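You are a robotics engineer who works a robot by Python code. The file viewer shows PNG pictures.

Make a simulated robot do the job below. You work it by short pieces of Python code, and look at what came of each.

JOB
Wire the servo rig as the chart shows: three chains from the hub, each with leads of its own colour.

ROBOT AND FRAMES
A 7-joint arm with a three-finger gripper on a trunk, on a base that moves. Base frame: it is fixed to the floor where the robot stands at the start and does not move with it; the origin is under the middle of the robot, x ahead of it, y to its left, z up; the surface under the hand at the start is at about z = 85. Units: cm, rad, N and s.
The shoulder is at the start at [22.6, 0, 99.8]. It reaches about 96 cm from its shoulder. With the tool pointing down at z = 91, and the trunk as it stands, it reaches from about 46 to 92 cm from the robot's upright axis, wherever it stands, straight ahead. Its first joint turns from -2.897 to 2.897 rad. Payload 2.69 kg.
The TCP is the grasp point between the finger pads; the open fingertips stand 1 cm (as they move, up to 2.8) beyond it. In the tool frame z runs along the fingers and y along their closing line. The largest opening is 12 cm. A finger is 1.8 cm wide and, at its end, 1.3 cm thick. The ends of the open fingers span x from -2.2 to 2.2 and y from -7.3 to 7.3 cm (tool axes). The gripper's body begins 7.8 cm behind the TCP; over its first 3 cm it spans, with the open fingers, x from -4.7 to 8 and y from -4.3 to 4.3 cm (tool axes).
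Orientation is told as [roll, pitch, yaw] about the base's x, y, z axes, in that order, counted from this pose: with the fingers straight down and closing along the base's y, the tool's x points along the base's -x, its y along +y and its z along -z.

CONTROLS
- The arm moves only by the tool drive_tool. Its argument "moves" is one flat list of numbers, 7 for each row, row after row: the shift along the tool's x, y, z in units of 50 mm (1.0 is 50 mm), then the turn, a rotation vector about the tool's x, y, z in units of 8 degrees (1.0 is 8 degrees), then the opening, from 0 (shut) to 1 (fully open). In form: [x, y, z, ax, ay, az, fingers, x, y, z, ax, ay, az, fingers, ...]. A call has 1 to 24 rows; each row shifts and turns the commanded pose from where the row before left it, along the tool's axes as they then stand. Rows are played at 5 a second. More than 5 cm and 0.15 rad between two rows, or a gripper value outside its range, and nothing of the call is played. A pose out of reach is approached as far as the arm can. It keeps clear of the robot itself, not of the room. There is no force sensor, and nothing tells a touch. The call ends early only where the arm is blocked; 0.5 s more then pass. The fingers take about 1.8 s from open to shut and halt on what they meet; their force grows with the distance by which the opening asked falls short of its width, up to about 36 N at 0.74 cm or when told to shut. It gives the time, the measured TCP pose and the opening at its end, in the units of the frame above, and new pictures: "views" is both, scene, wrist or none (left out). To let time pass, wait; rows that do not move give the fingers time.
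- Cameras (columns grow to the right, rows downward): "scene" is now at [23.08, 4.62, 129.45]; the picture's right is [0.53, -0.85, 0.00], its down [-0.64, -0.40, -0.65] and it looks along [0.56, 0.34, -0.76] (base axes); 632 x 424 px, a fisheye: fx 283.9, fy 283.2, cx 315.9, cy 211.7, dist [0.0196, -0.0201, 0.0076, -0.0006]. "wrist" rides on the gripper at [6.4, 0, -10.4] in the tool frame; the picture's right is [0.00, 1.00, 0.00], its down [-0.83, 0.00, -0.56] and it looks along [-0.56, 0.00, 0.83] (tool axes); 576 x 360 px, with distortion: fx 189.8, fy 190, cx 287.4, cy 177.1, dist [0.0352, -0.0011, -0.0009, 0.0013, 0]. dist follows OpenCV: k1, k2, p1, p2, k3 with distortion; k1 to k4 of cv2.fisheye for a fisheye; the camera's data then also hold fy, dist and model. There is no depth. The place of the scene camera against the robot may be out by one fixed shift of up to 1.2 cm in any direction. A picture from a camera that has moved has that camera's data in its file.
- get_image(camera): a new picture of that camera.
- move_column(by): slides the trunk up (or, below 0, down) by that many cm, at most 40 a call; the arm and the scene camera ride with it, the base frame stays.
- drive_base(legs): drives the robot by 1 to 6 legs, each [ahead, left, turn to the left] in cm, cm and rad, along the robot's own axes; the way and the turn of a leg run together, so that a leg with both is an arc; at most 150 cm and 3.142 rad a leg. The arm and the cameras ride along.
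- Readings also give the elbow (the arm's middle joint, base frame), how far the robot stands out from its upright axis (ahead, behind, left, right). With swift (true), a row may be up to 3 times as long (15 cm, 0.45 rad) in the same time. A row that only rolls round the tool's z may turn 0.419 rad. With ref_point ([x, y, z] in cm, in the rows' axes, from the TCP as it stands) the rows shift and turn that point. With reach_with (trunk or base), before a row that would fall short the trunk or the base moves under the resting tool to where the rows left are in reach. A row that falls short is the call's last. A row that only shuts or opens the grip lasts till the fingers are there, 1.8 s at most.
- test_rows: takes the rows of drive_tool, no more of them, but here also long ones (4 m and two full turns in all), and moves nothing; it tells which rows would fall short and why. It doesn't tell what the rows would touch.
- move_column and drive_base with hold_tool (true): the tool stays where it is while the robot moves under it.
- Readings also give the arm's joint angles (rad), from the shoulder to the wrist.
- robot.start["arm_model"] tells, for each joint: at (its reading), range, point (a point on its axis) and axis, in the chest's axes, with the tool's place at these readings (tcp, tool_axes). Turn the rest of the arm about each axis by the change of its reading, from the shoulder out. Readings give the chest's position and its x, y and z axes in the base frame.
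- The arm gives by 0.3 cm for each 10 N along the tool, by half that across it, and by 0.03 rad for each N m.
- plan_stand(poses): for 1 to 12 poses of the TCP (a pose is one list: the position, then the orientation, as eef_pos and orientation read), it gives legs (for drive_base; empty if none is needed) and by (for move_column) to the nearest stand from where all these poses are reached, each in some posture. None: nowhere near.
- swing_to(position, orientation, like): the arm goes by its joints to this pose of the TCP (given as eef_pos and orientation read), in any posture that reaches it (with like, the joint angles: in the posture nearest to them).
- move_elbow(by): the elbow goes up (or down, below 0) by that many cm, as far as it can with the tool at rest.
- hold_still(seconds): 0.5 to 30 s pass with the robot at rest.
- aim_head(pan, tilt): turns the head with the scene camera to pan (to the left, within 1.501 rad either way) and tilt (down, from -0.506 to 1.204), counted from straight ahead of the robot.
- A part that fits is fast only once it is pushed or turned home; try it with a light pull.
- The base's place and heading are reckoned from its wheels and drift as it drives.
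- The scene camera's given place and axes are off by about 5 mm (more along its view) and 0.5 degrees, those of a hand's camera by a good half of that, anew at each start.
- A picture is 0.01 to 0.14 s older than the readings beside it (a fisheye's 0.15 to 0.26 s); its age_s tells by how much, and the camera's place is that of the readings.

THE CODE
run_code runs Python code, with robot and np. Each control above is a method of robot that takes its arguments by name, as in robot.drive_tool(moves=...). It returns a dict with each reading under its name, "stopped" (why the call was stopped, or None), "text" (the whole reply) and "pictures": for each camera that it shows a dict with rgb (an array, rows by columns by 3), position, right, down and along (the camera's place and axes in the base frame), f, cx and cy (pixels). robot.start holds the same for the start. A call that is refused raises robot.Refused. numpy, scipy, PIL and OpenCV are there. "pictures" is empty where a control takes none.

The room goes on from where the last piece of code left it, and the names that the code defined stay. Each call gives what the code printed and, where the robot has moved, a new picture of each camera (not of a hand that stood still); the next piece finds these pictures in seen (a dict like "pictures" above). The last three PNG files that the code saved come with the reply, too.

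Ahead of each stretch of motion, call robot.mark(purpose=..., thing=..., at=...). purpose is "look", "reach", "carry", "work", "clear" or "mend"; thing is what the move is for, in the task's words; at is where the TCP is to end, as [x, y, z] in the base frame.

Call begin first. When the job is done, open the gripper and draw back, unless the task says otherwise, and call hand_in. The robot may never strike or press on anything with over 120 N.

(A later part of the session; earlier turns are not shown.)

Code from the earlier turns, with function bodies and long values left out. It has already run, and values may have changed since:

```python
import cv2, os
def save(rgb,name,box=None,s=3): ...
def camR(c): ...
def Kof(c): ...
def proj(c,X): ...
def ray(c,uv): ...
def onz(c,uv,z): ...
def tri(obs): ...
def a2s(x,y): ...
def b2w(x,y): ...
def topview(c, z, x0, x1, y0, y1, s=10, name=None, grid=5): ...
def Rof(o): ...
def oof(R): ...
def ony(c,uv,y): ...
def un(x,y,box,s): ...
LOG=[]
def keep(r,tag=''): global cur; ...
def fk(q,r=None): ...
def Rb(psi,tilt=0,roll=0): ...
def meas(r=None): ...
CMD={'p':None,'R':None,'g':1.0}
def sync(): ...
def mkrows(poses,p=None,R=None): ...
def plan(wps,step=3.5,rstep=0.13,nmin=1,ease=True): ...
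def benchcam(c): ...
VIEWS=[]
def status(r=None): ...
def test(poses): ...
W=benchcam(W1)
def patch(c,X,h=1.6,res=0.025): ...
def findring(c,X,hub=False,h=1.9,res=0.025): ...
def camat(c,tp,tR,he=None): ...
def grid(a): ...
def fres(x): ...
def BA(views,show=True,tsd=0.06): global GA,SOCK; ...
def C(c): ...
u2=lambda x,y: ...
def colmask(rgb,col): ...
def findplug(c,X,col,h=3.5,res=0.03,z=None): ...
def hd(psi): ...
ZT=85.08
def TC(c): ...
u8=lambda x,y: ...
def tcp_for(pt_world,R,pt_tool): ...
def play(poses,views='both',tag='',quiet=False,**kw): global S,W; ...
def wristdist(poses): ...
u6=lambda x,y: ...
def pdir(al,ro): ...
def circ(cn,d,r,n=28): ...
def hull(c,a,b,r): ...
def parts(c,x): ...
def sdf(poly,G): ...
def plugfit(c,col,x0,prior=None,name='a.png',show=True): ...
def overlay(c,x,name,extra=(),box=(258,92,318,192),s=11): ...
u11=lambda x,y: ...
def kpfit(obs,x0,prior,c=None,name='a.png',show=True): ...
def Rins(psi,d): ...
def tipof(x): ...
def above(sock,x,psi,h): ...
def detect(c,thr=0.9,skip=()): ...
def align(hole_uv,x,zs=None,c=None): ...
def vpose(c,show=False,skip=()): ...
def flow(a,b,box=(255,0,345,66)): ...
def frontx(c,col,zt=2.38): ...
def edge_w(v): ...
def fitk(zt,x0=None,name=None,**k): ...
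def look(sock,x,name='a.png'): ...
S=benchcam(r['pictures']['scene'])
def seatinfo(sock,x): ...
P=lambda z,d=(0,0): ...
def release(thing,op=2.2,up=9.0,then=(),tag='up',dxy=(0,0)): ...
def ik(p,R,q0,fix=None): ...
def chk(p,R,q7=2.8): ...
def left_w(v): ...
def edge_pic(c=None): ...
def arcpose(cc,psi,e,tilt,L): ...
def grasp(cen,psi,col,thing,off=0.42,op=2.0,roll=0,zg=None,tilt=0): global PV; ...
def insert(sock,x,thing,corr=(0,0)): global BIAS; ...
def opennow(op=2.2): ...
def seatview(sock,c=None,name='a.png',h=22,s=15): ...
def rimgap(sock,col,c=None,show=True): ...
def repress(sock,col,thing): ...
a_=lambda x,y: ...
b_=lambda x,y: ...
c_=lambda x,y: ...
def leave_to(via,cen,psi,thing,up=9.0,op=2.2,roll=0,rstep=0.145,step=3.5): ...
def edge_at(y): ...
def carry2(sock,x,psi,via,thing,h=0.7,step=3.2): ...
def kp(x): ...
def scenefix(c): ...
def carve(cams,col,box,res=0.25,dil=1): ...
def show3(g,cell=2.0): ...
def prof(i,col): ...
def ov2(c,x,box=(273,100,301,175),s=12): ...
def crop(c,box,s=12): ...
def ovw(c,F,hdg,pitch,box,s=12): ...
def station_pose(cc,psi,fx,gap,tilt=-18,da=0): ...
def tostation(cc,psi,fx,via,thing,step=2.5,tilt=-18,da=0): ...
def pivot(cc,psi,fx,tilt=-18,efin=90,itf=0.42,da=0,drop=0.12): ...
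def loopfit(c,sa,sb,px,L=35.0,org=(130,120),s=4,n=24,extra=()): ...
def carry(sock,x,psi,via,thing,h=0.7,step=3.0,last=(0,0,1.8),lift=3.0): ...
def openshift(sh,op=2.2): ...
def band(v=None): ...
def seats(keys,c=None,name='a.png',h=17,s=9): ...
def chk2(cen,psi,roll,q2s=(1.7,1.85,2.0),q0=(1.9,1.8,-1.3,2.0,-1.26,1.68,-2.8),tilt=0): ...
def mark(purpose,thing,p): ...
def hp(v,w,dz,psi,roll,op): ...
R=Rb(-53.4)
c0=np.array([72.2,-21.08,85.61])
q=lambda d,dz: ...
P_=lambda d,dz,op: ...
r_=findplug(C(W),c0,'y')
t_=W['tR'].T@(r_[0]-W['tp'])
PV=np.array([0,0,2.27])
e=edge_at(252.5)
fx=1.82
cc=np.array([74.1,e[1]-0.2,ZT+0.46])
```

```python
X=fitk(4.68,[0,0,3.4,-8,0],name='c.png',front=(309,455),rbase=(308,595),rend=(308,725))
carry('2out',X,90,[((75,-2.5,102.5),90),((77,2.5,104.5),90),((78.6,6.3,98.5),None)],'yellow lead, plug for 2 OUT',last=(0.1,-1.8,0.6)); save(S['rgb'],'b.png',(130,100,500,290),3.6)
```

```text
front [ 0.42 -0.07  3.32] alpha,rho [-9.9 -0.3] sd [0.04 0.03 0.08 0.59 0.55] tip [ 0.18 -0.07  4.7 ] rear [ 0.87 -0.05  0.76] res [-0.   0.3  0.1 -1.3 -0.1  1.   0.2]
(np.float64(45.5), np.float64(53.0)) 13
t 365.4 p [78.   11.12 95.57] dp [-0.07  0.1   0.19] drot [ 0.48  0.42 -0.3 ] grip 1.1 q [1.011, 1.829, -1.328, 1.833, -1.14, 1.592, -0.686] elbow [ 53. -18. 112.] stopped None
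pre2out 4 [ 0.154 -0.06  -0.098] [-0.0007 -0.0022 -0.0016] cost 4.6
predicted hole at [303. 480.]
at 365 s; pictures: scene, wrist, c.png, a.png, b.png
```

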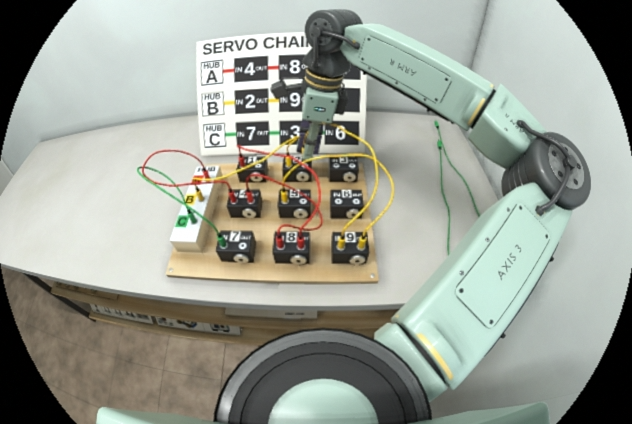

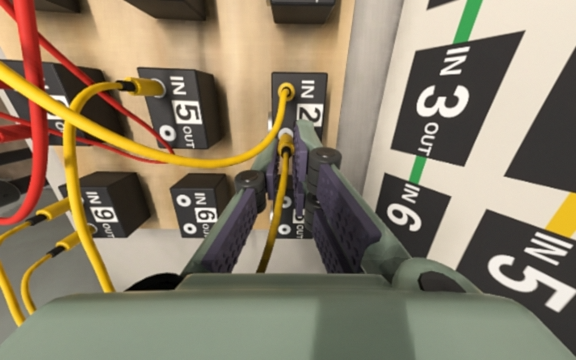

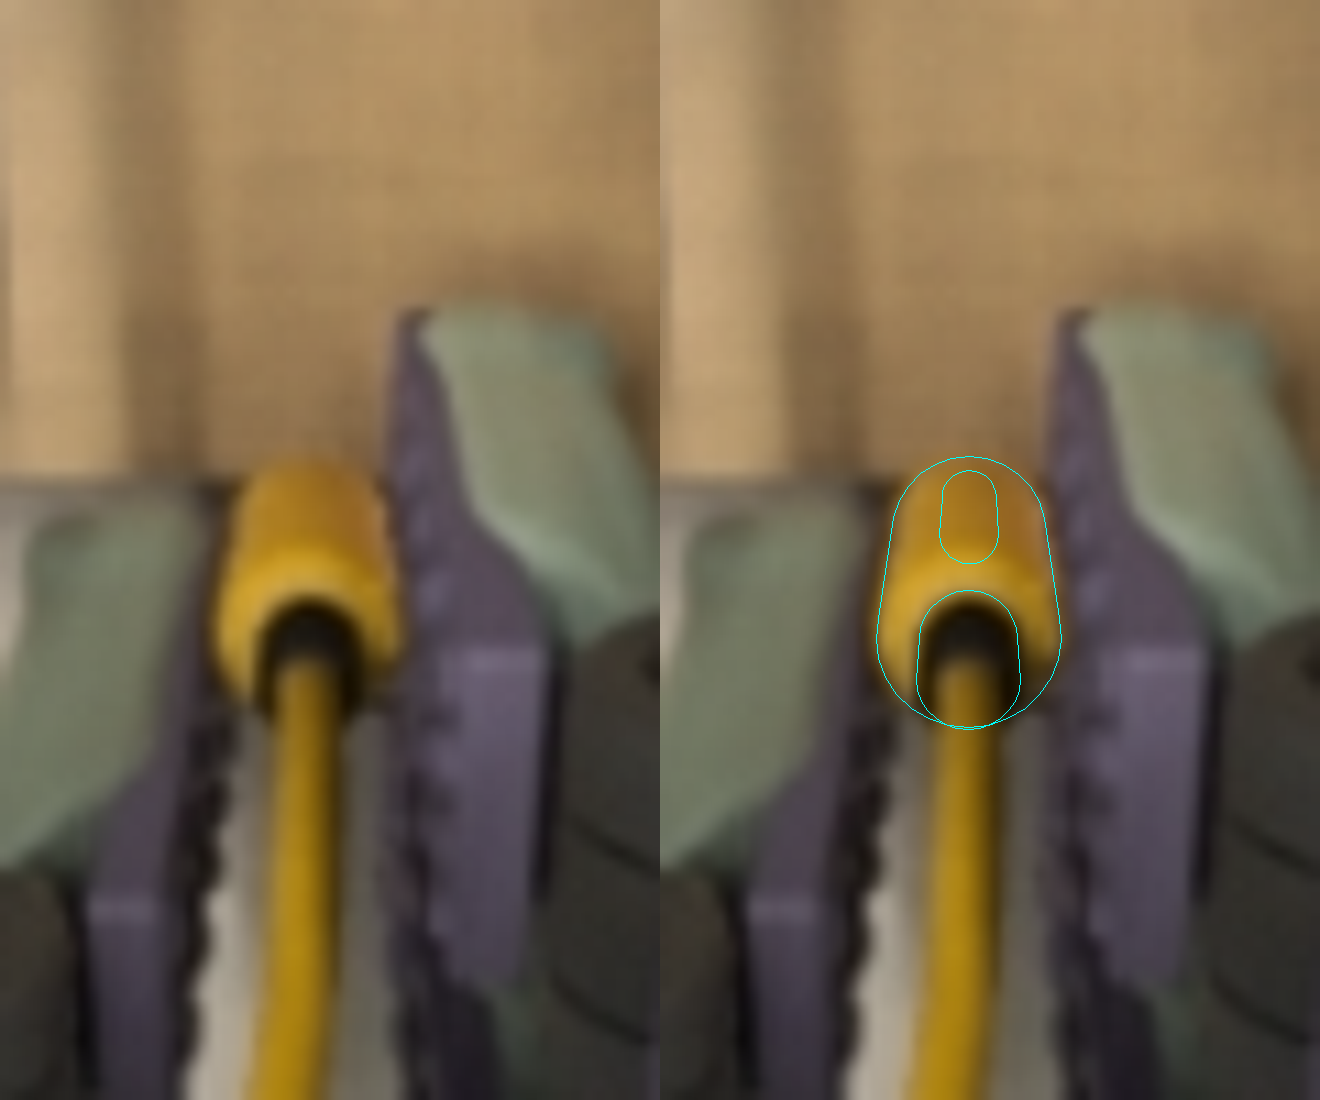

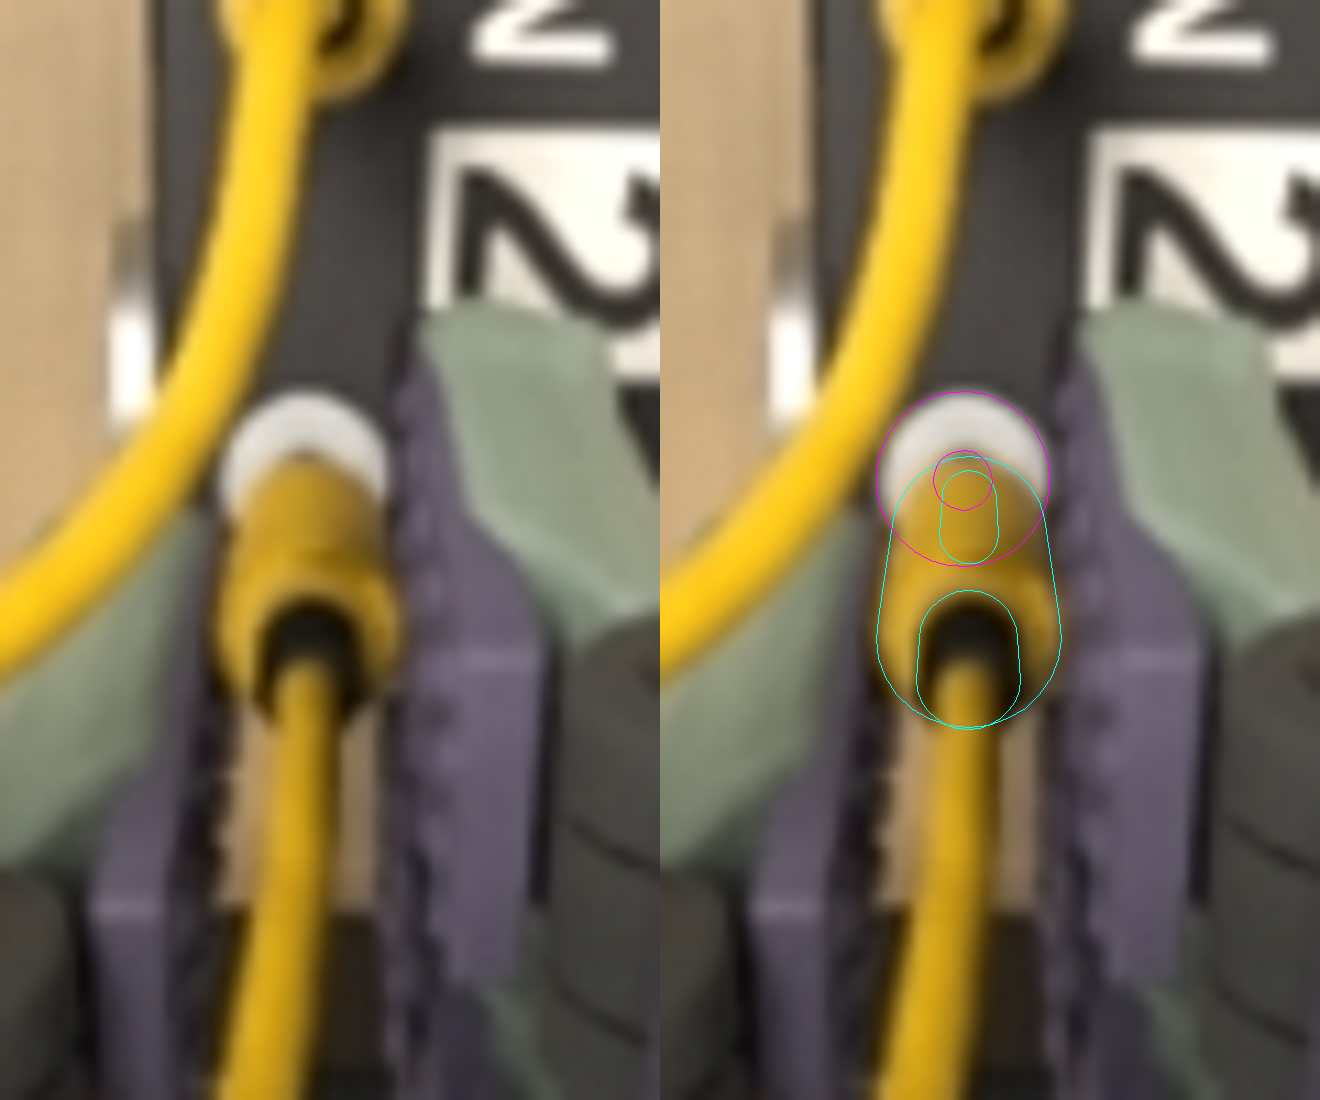

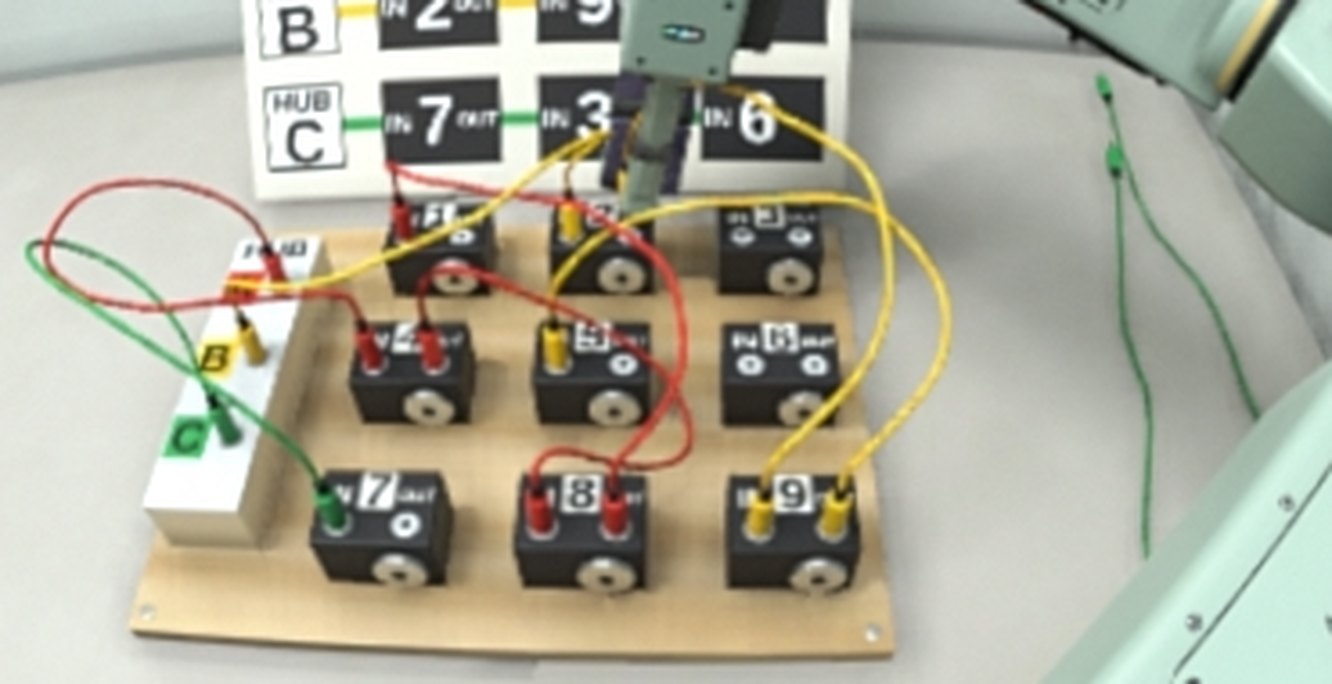

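```python
insert('2out',X,'yellow lead, plug into 2 OUT'); rimgap('2out','y'); band(); seats(['2out','5in','9in','9out'],name='b.png',h=19)
```

```text
move [-0.05 -0.07 -0.79] lean [-0.3  0.4]
tip rel [-0.01 -0.   -0.55] lag 0.1
t 367.3 p [77.99 11.07 93.53] dp [-0.03  0.12  1.14] drot [-0.19  0.54 -0.41] grip 1.1 q [1.021, 1.799, -1.358, 1.864, -1.178, 1.557, -0.684] elbow [ 53. -19. 111.] stopped None
tip rel [-0.    0.01 -1.24] G [ 61  98 156 152 119 109 113 115 117 119 122 128 140 155]
press N 31
in2 4 [ 0.067 -0.081 -0.097] [-0.0007 -0.0007 -0.0003] cost 4.4
predicted hole at [310. 529.]
rise at pull 0.022 0.01
2out pull rim height 0.32 lo,hi 8 86
[ 51  50  51  82 130 115  66  39  31  28  26  25  21]
at 368 s; pictures: scene, wrist, a.png, b.png
```

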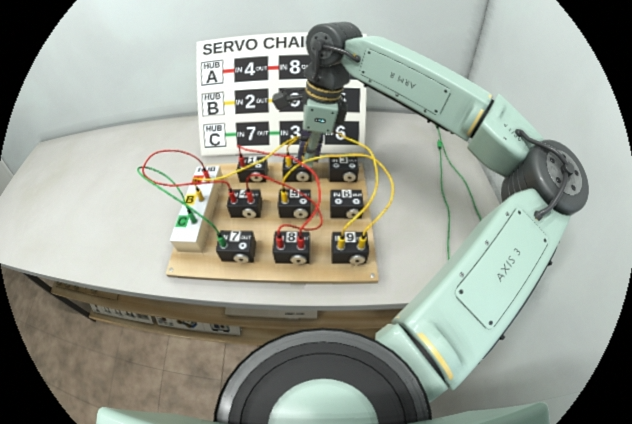

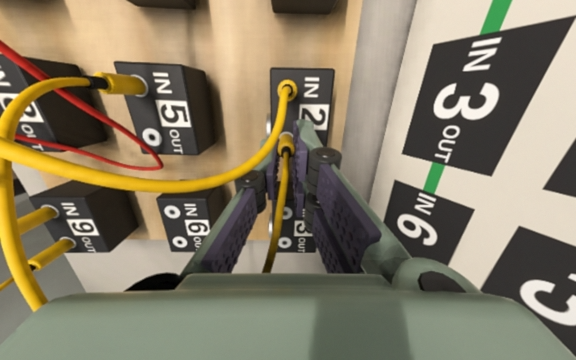

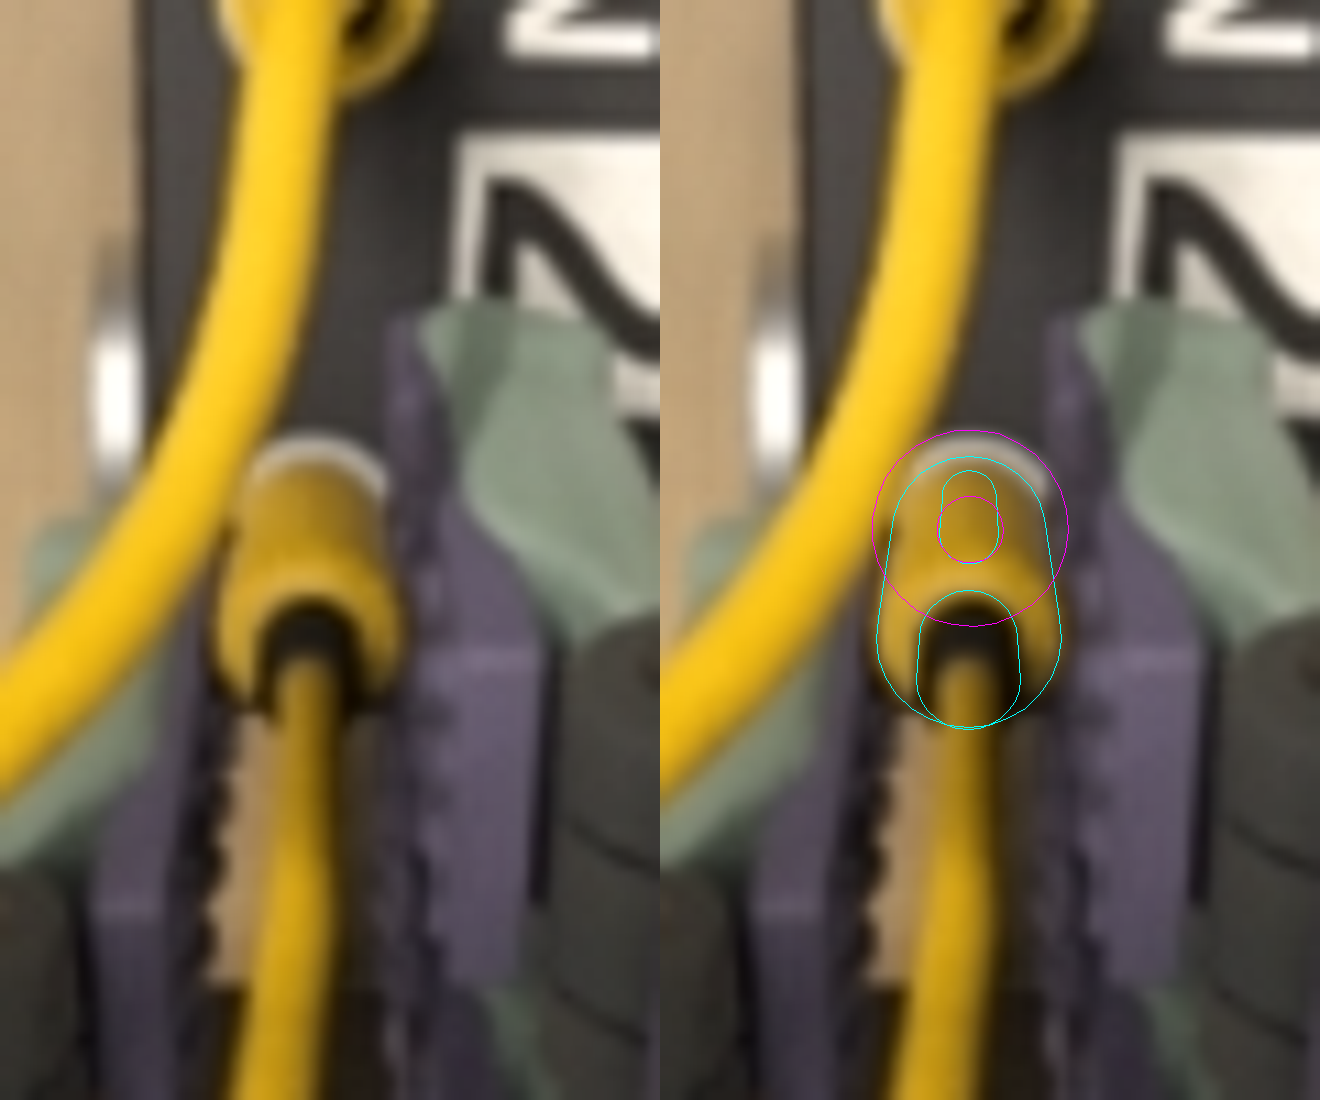

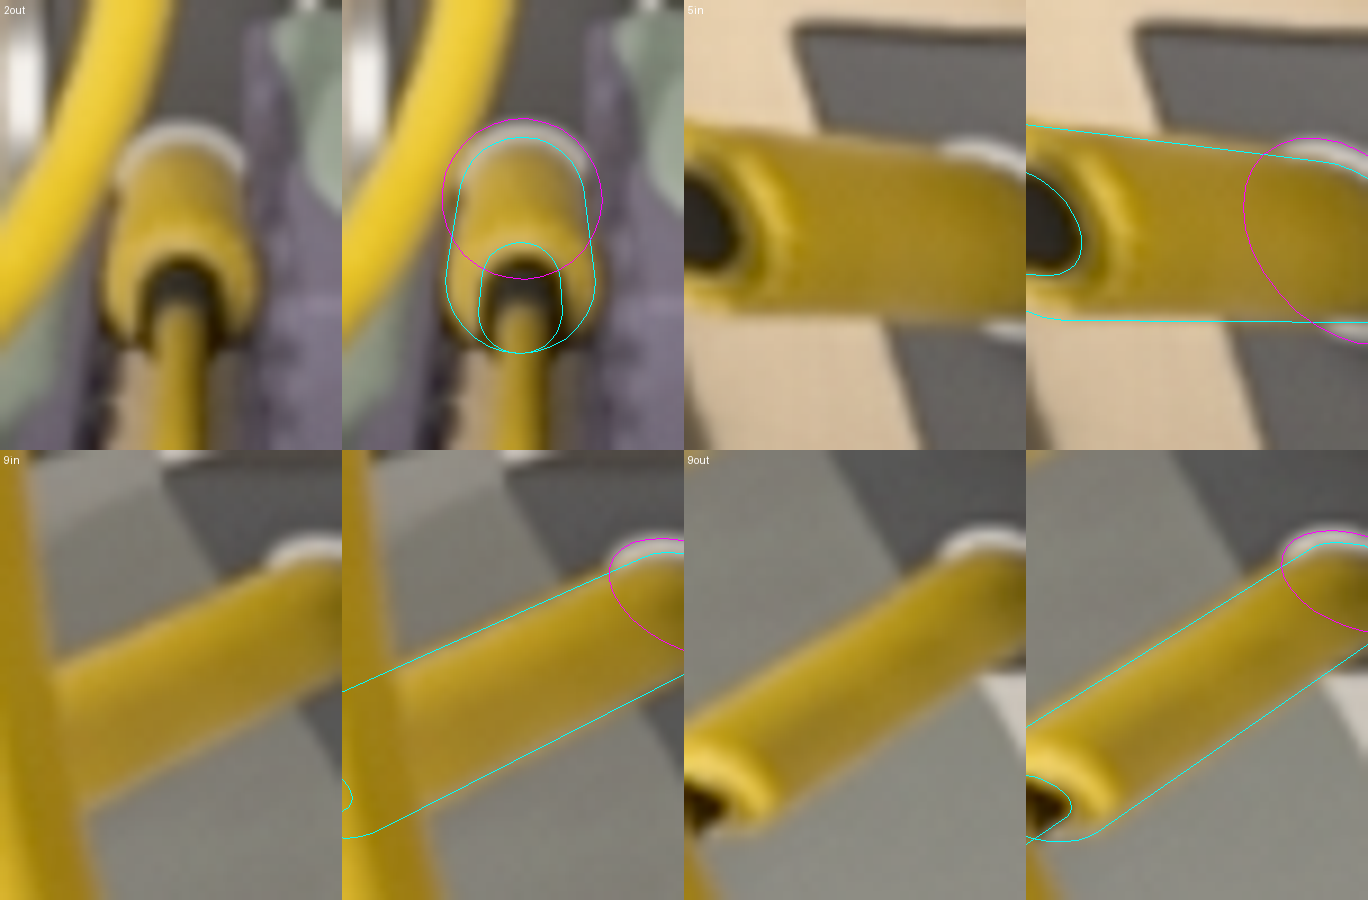

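```python
i0=max(i for i,v in enumerate(VIEWS) if v['tag']=='pv'); print(findplug(C(VIEWS[i0]),(54,-15,85.62),'g'))
r_=[r for t,r in LOG if t=='pv'][-1]; Sp=scenefix(benchcam(r_['pictures']['scene'])); print(findplug(Sp,(54,-15,85.62),'g')); topview(Sp,85.62,46,70,-30,-6,s=26,name='b.png',grid=2)
```

```text
(array([ 54.56467472, -14.72519331,  85.62      ]), np.float64(178.74884817984946), np.float64(2.8078058753356863), np.float64(1.6824756735966597))
(array([ 54.55441921, -15.12064629,  85.62      ]), np.float64(164.62169277790446), np.float64(2.7667668775121386), np.float64(1.0791285350690227))
at 368 s; pictures: b.png
```

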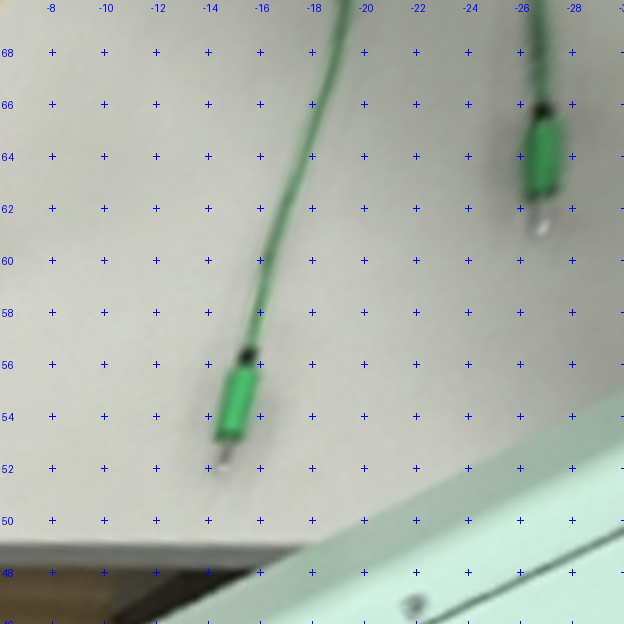

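```python
leave_to([((78,10.5,105),92,6),((73,1,110),112,0),((61,-12,105),148)],(54.55,-15.05),165,'green lead, plug for 3 IN',op=2.2,step=4.0)
print(findplug(C(W),(54.55,-15.05,85.62),'g')); save(S['rgb'],'b.png',(130,100,500,290),3.6)
```

```text
18 (np.float64(36.4), np.float64(54.1))
t 372.6 p [ 54.66 -14.97  91.77] dp [-0.3   0.19 -0.23] drot [-0.    0.17  0.29] grip 2.16 q [1.997, 1.768, -1.234, 2.288, -1.199, 1.688, -2.527] elbow [ 20. -24. 110.] stopped None
(array([ 54.55812144, -15.06415968,  85.62      ]), np.float64(165.35826747940828), np.float64(2.643132160080068), np.float64(0.9892331288140689))
at 373 s; pictures: scene, wrist, a.png, b.png
```

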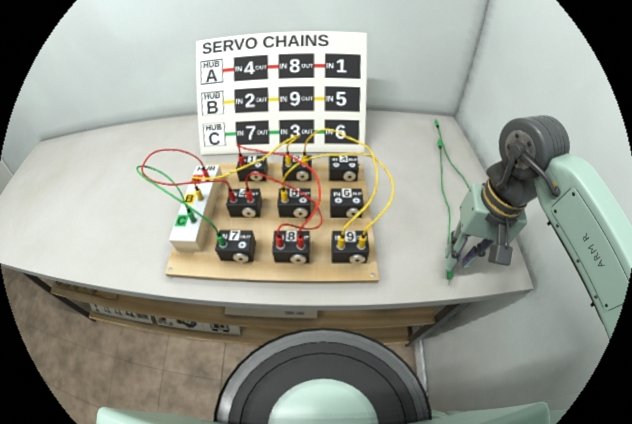

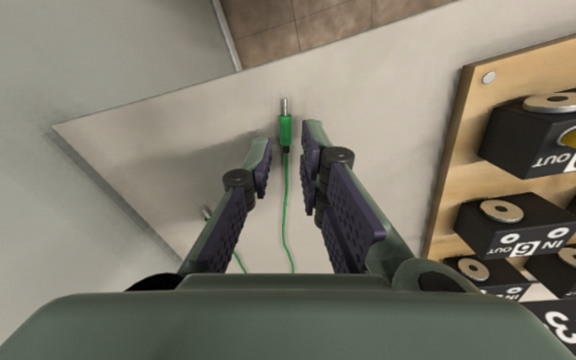

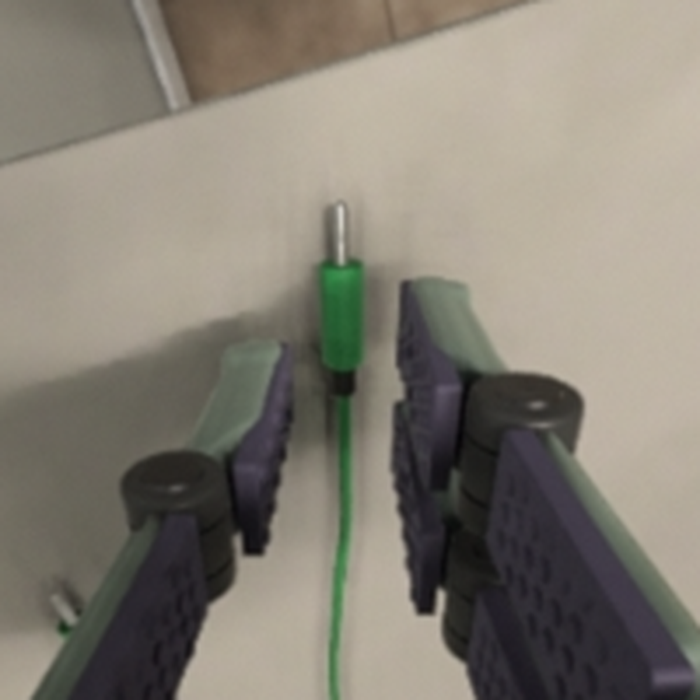

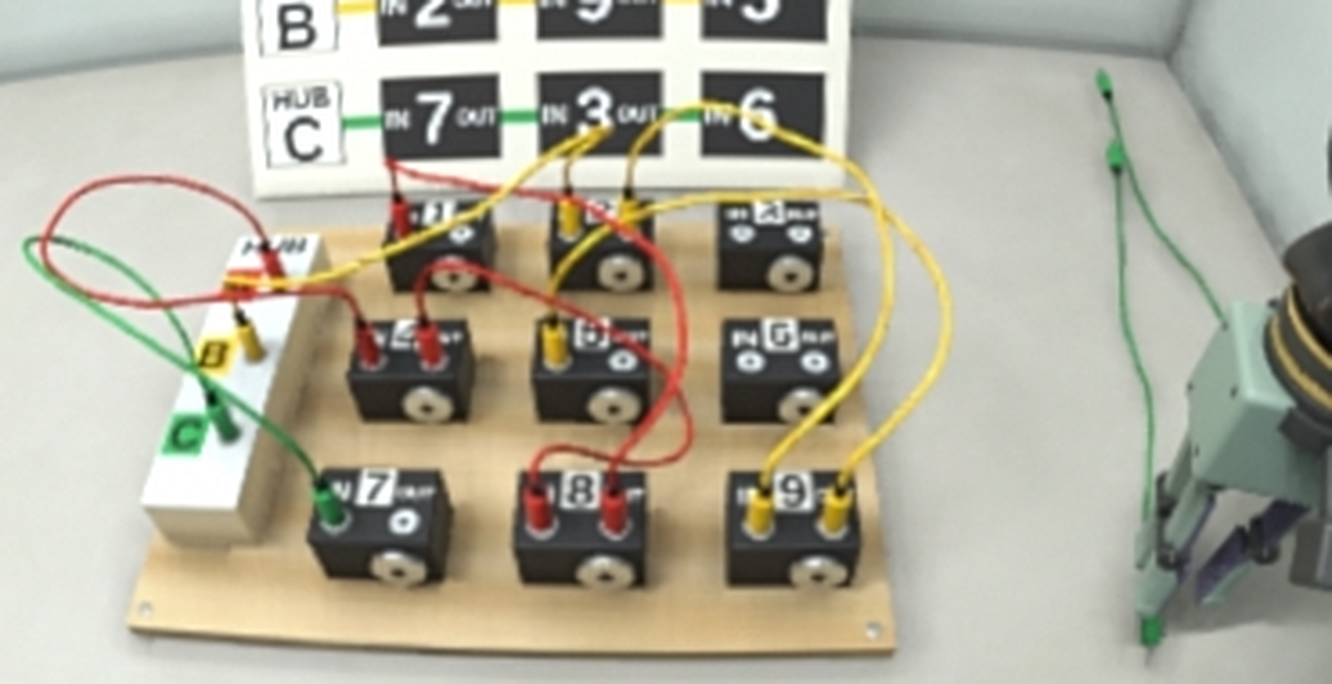

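```python
Sf=scenefix(S)
Py3,cst=loopfit(Sf,'9in','2out',[(766,480),(778,455),(810,425),(850,385),(880,320),(889,260),(882,210),(860,172),(810,142),(760,118),(710,103),(670,112),(640,140),(629,180)],org=(130,100),s=3.6,L=35); print(cst); print(Py3[::2].round(1))
fx=grasp((54.56,-15.06),165.3,'g','green lead, plug for 3 IN'); print(PV)
```

```text
13.076958750047991
[[58.   5.5 93.5]
 [59.4  4.  95.4]
 [61.3  1.9 96.2]
 [63.7  0.4 96.8]
 [66.4 -0.4 97.6]
 [69.2 -0.6 98.4]
 [71.9  0.1 99.1]
 [74.2  2.  99.3]
 [76.   4.3 99.4]
 [77.5  6.8 99.4]
 [78.4  9.4 98.5]
 [78.4 11.3 96.3]
 [78.  12.  93.5]]
t 373.8 p [ 55.13 -15.16  88.  ] dp [0.16 0.01 0.03] drot [-0.17 -0.4  -0.49] grip 2.16 q [1.995, 1.717, -1.319, 2.32, -1.293, 1.646, -2.536] elbow [ 20. -25. 108.] stopped None
t 375.1 p [ 54.88 -15.29  88.05] dp [ 0.02 -0.12  0.08] drot [-0.17 -0.4  -0.49] grip 1.06 q [1.998, 1.717, -1.319, 2.32, -1.293, 1.646, -2.539] elbow [ 20. -24. 108.] stopped None
front x 1.88 TCP z 88.05
[0.   0.   2.44]
at 375 s; pictures: scene, wrist, a.png
```

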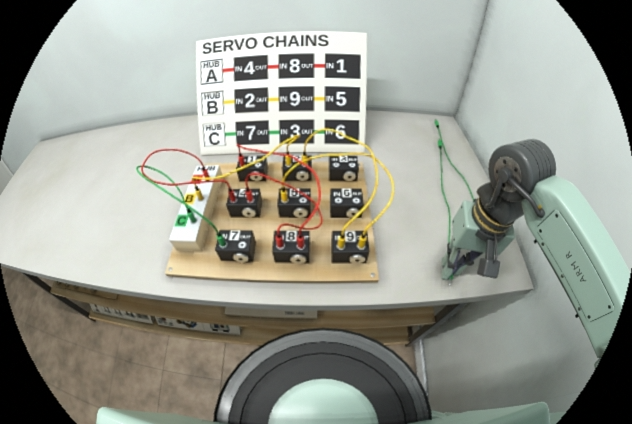

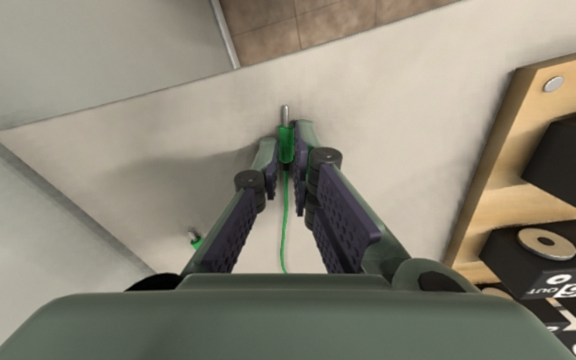

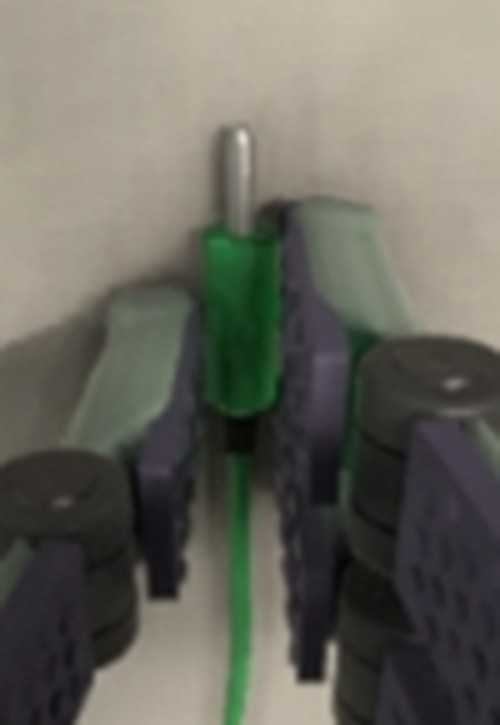

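```python
PV=np.array([0,0,2.40]); cc=np.array([82.3,-1.47,ZT+0.45])
tostation(cc,90,fx,[((55.8,-15.3,91),164,0),((66,-14.5,96),145,0),((78,-12,94.5),114,-5),((82.5,-8.5,91.3),95,-14)],'green lead, plug for 3 IN',step=3.2)
def spread(c,ref=118):
    g=lambda v,b:cv2.GaussianBlur(cv2.resize(np.asarray(v['rgb'],np.float32).mean(2)[b[1]:b[3],b[0]:b[2]],None,fx=10,fy=10,interpolation=cv2.INTER_CUBIC),(0,0),3)
    out=[]
    for b in ((255,160,272,186),(299,146,314,170)):
        t=g(VIEWS[ref],b); im=g(c,(b[0]-3,b[1]-1,b[2]+3,b[3]+1)); m=cv2.matchTemplate(im,t,cv2.TM_CCOEFF_NORMED); out.append((np.unravel_index(m.argmax(),m.shape)[1]-30)/10)
    return round(out[1]-out[0],1)
print('spread',spread(W),[(i,spread(v)) for i,v in enumerate(VIEWS) if v['tag']=='st0' and i>95])
print(frontx(W,'g',PV[2])); save(S['rgb'],'a.png',(230,100,560,290),4)
```

```text
17 (np.float64(36.0), np.float64(53.5))
t 378.9 p [82.61 -4.27 88.68] dp [ 0.27 -0.03 -0.09] drot [ 0.38 -0.11  0.12] grip 1.06 q [0.997, 1.955, -1.667, 1.721, -1.443, 1.632, -0.878] elbow [ 53. -17. 115.] stopped None
tip centre [82.56 -2.06 85.43] [82.3  -1.47 85.53] edge in picture [82.57 -1.2  86.15]
spread -0.1 [(99, np.float64(-0.2)), (109, np.float64(-0.1)), (118, np.float64(0.0)), (128, np.float64(-1.2)), (133, np.float64(0.0)), (146, np.float64(-0.1)), (156, np.float64(0.0)), (168, np.float64(-0.3)), (178, np.float64(-0.1))]
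1.8654648293695217
at 379 s; pictures: scene, wrist, b.png, a.png
```

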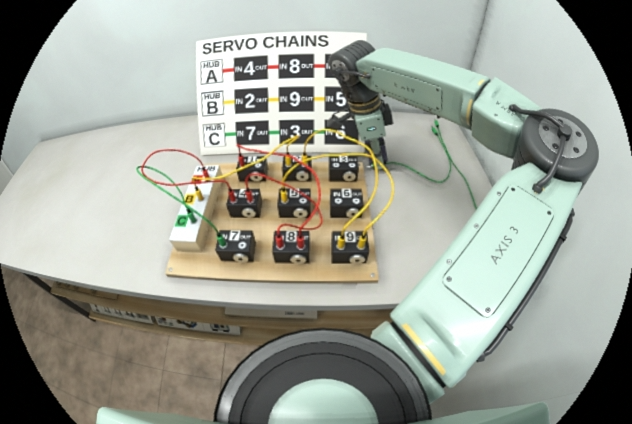

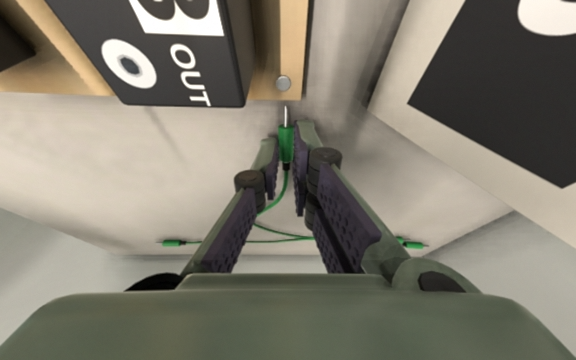

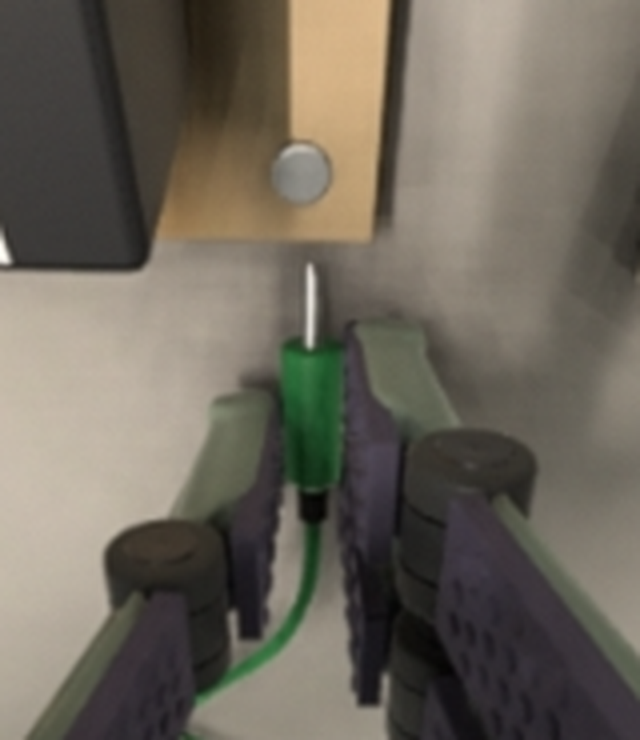

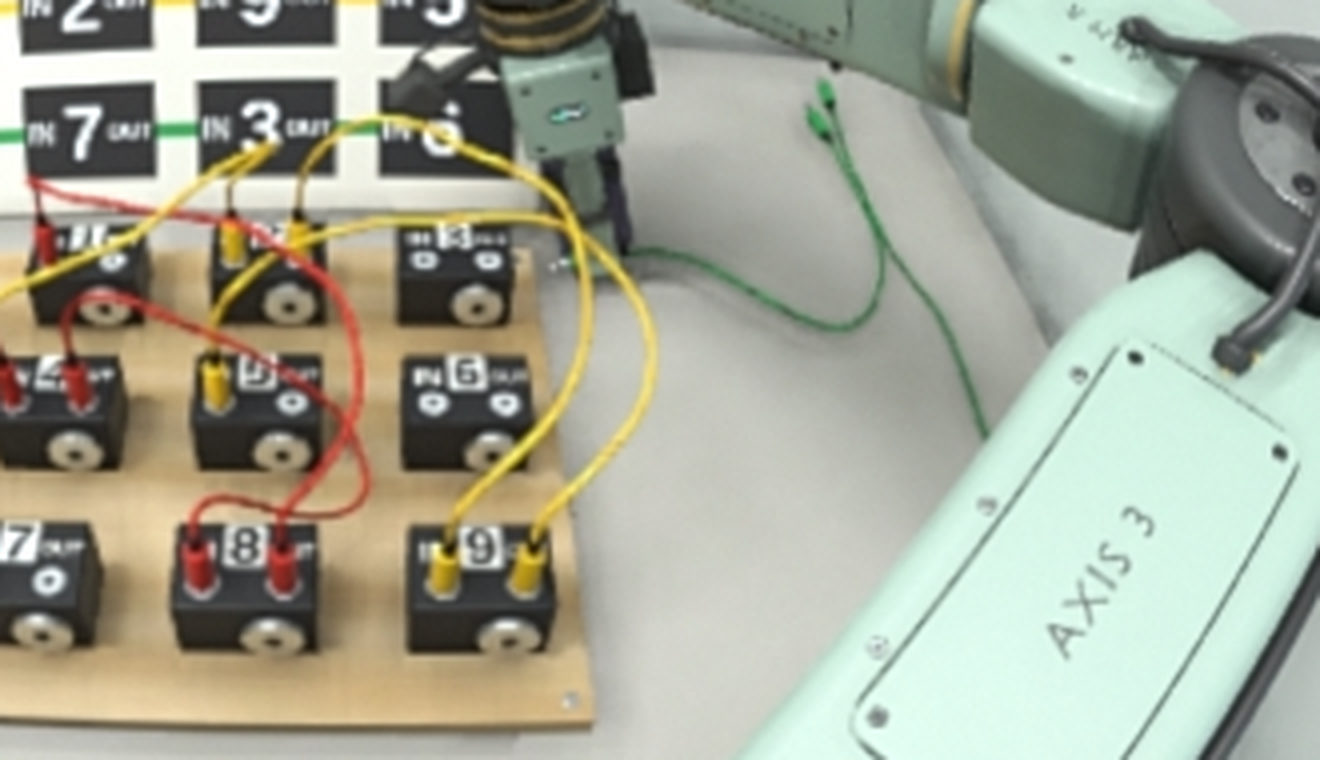

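```python
e=edge_at(241); print(e); fx=1.89
cc=np.array([82.25,e[1]-0.2,ZT+0.44]); zt=pivot(cc,90,fx,itf=0.37); overlay(W,[-0.08,-0.01,4.38,9.1,0.9],'a.png')
Sf=scenefix(S); topview(Sf,85.5,72,108,-34,-2,s=22,name='b.png',grid=2)
```

```text
[82.57465692 -1.24514457 86.15      ]
t 381.5 p [82.18 -1.71 91.03] dp [-0.07 -0.26  0.29] drot [-0.17 -0.52  0.24] grip 1.06 q [1.086, 1.88, -1.517, 1.686, -1.267, 1.59, -0.955] elbow [ 51. -19. 113.] stopped None
tip z in tool 5.92 tip x 0.26
at 381 s; pictures: scene, wrist, a.png, b.png
```

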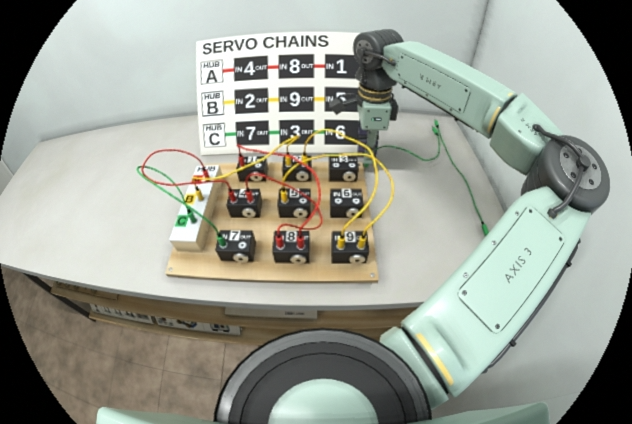

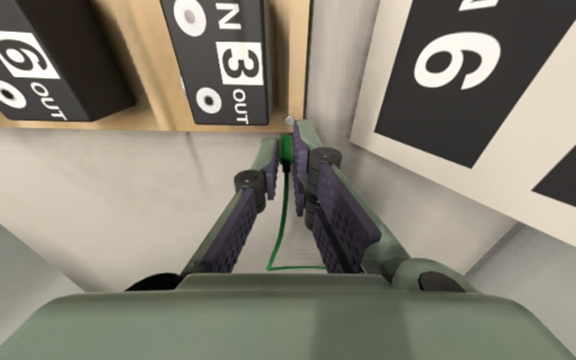

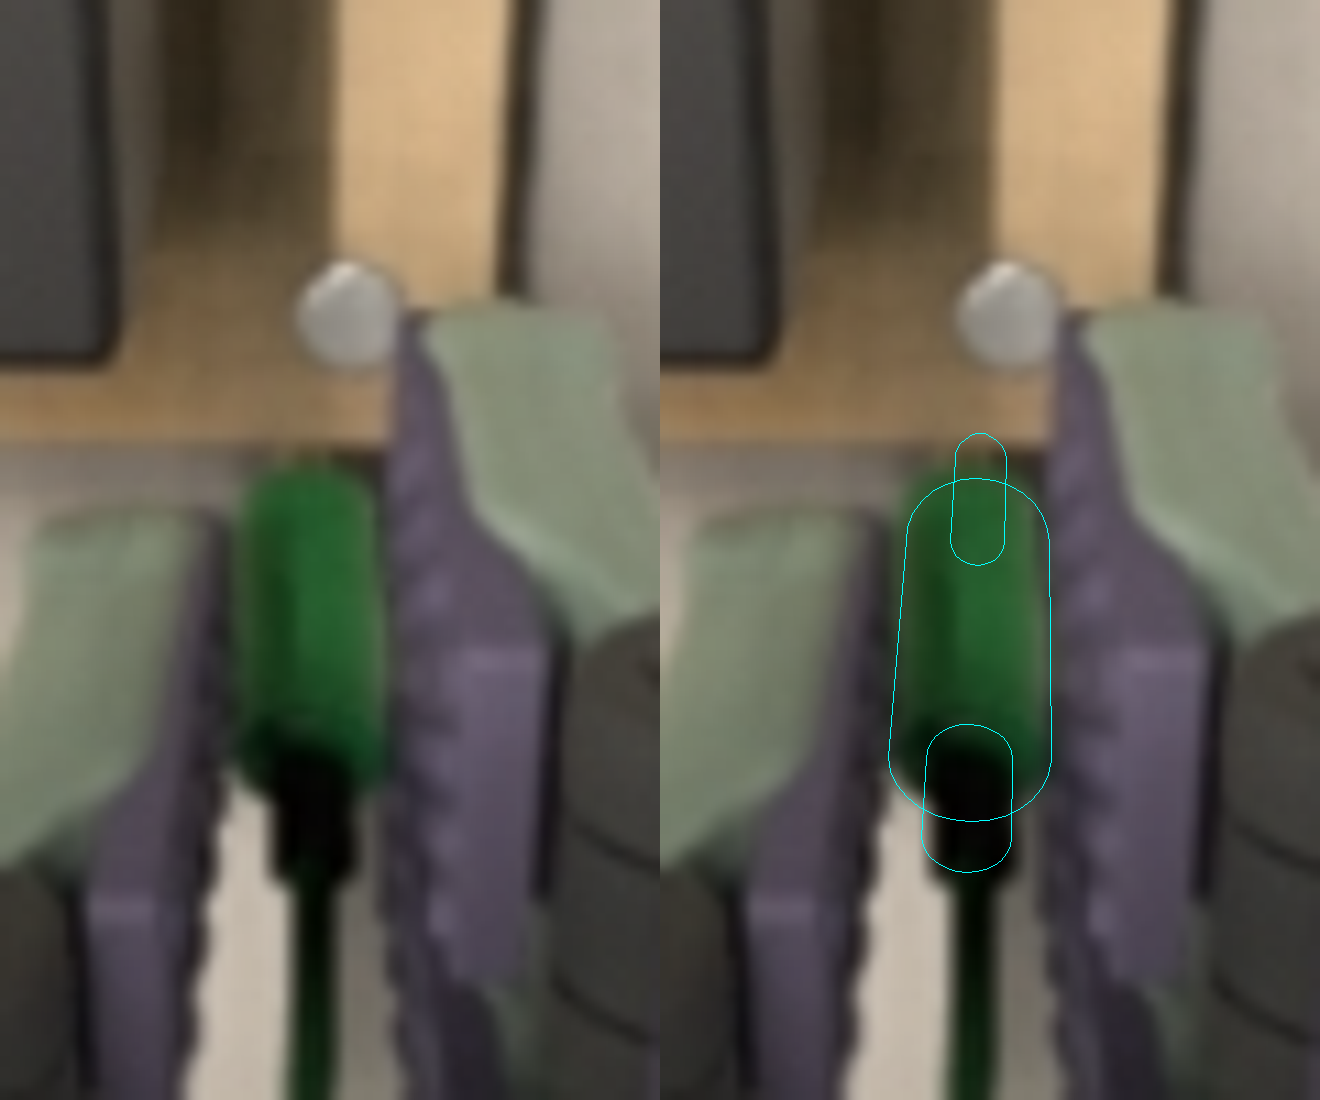

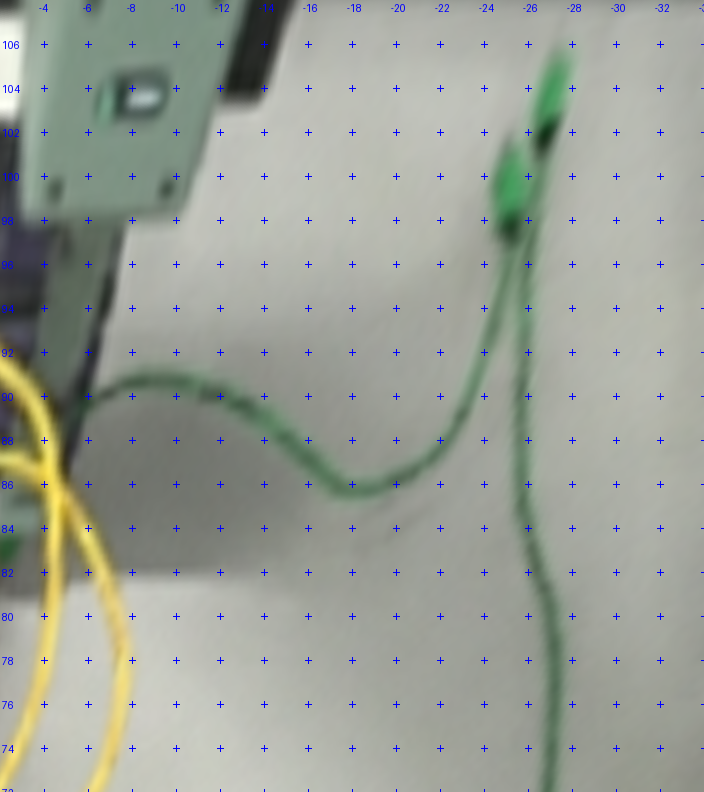

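```python
X=fitk(5.95,[-0.08,-0.01,4.38,9.1,0.9],name='c.png',front=(307,460),rbase=(311,748),rend=(313,892))
carry('3in',X,90,[((81.5,0.5,101.5),90),((79.3,6.5,107),None),((80.7,7.0,101),None)],'green lead, plug for 3 IN',last=(1.7,0,0.8)); save(S['rgb'],'b.png',(200,90,530,290),4)
```

```text
front [ 0.01 -0.09  4.63] alpha,rho [18.5 -1.1] sd [0.04 0.03 0.08 1.24 0.62] tip [ 0.46 -0.11  5.96] rear [-0.81 -0.04  2.17] res [-0.  -0.   0.1 -0.4 -0.1  0.4  0.1]
(np.float64(49.3), np.float64(55.6)) 13
t 384.5 p [77.84  7.   96.31] dp [-0.14  0.14 -0.28] drot [-0.06  0.34 -0.33] grip 1.06 q [0.901, 2.058, -1.48, 1.848, -1.279, 1.766, -0.634] elbow [ 54. -13. 119.] stopped None
pre3in 3 [0.069 0.018 0.016] [ 0.0002 -0.001  -0.0007] cost 0.9
predicted hole at [312. 384.]
at 384 s; pictures: scene, wrist, c.png, a.png, b.png
```

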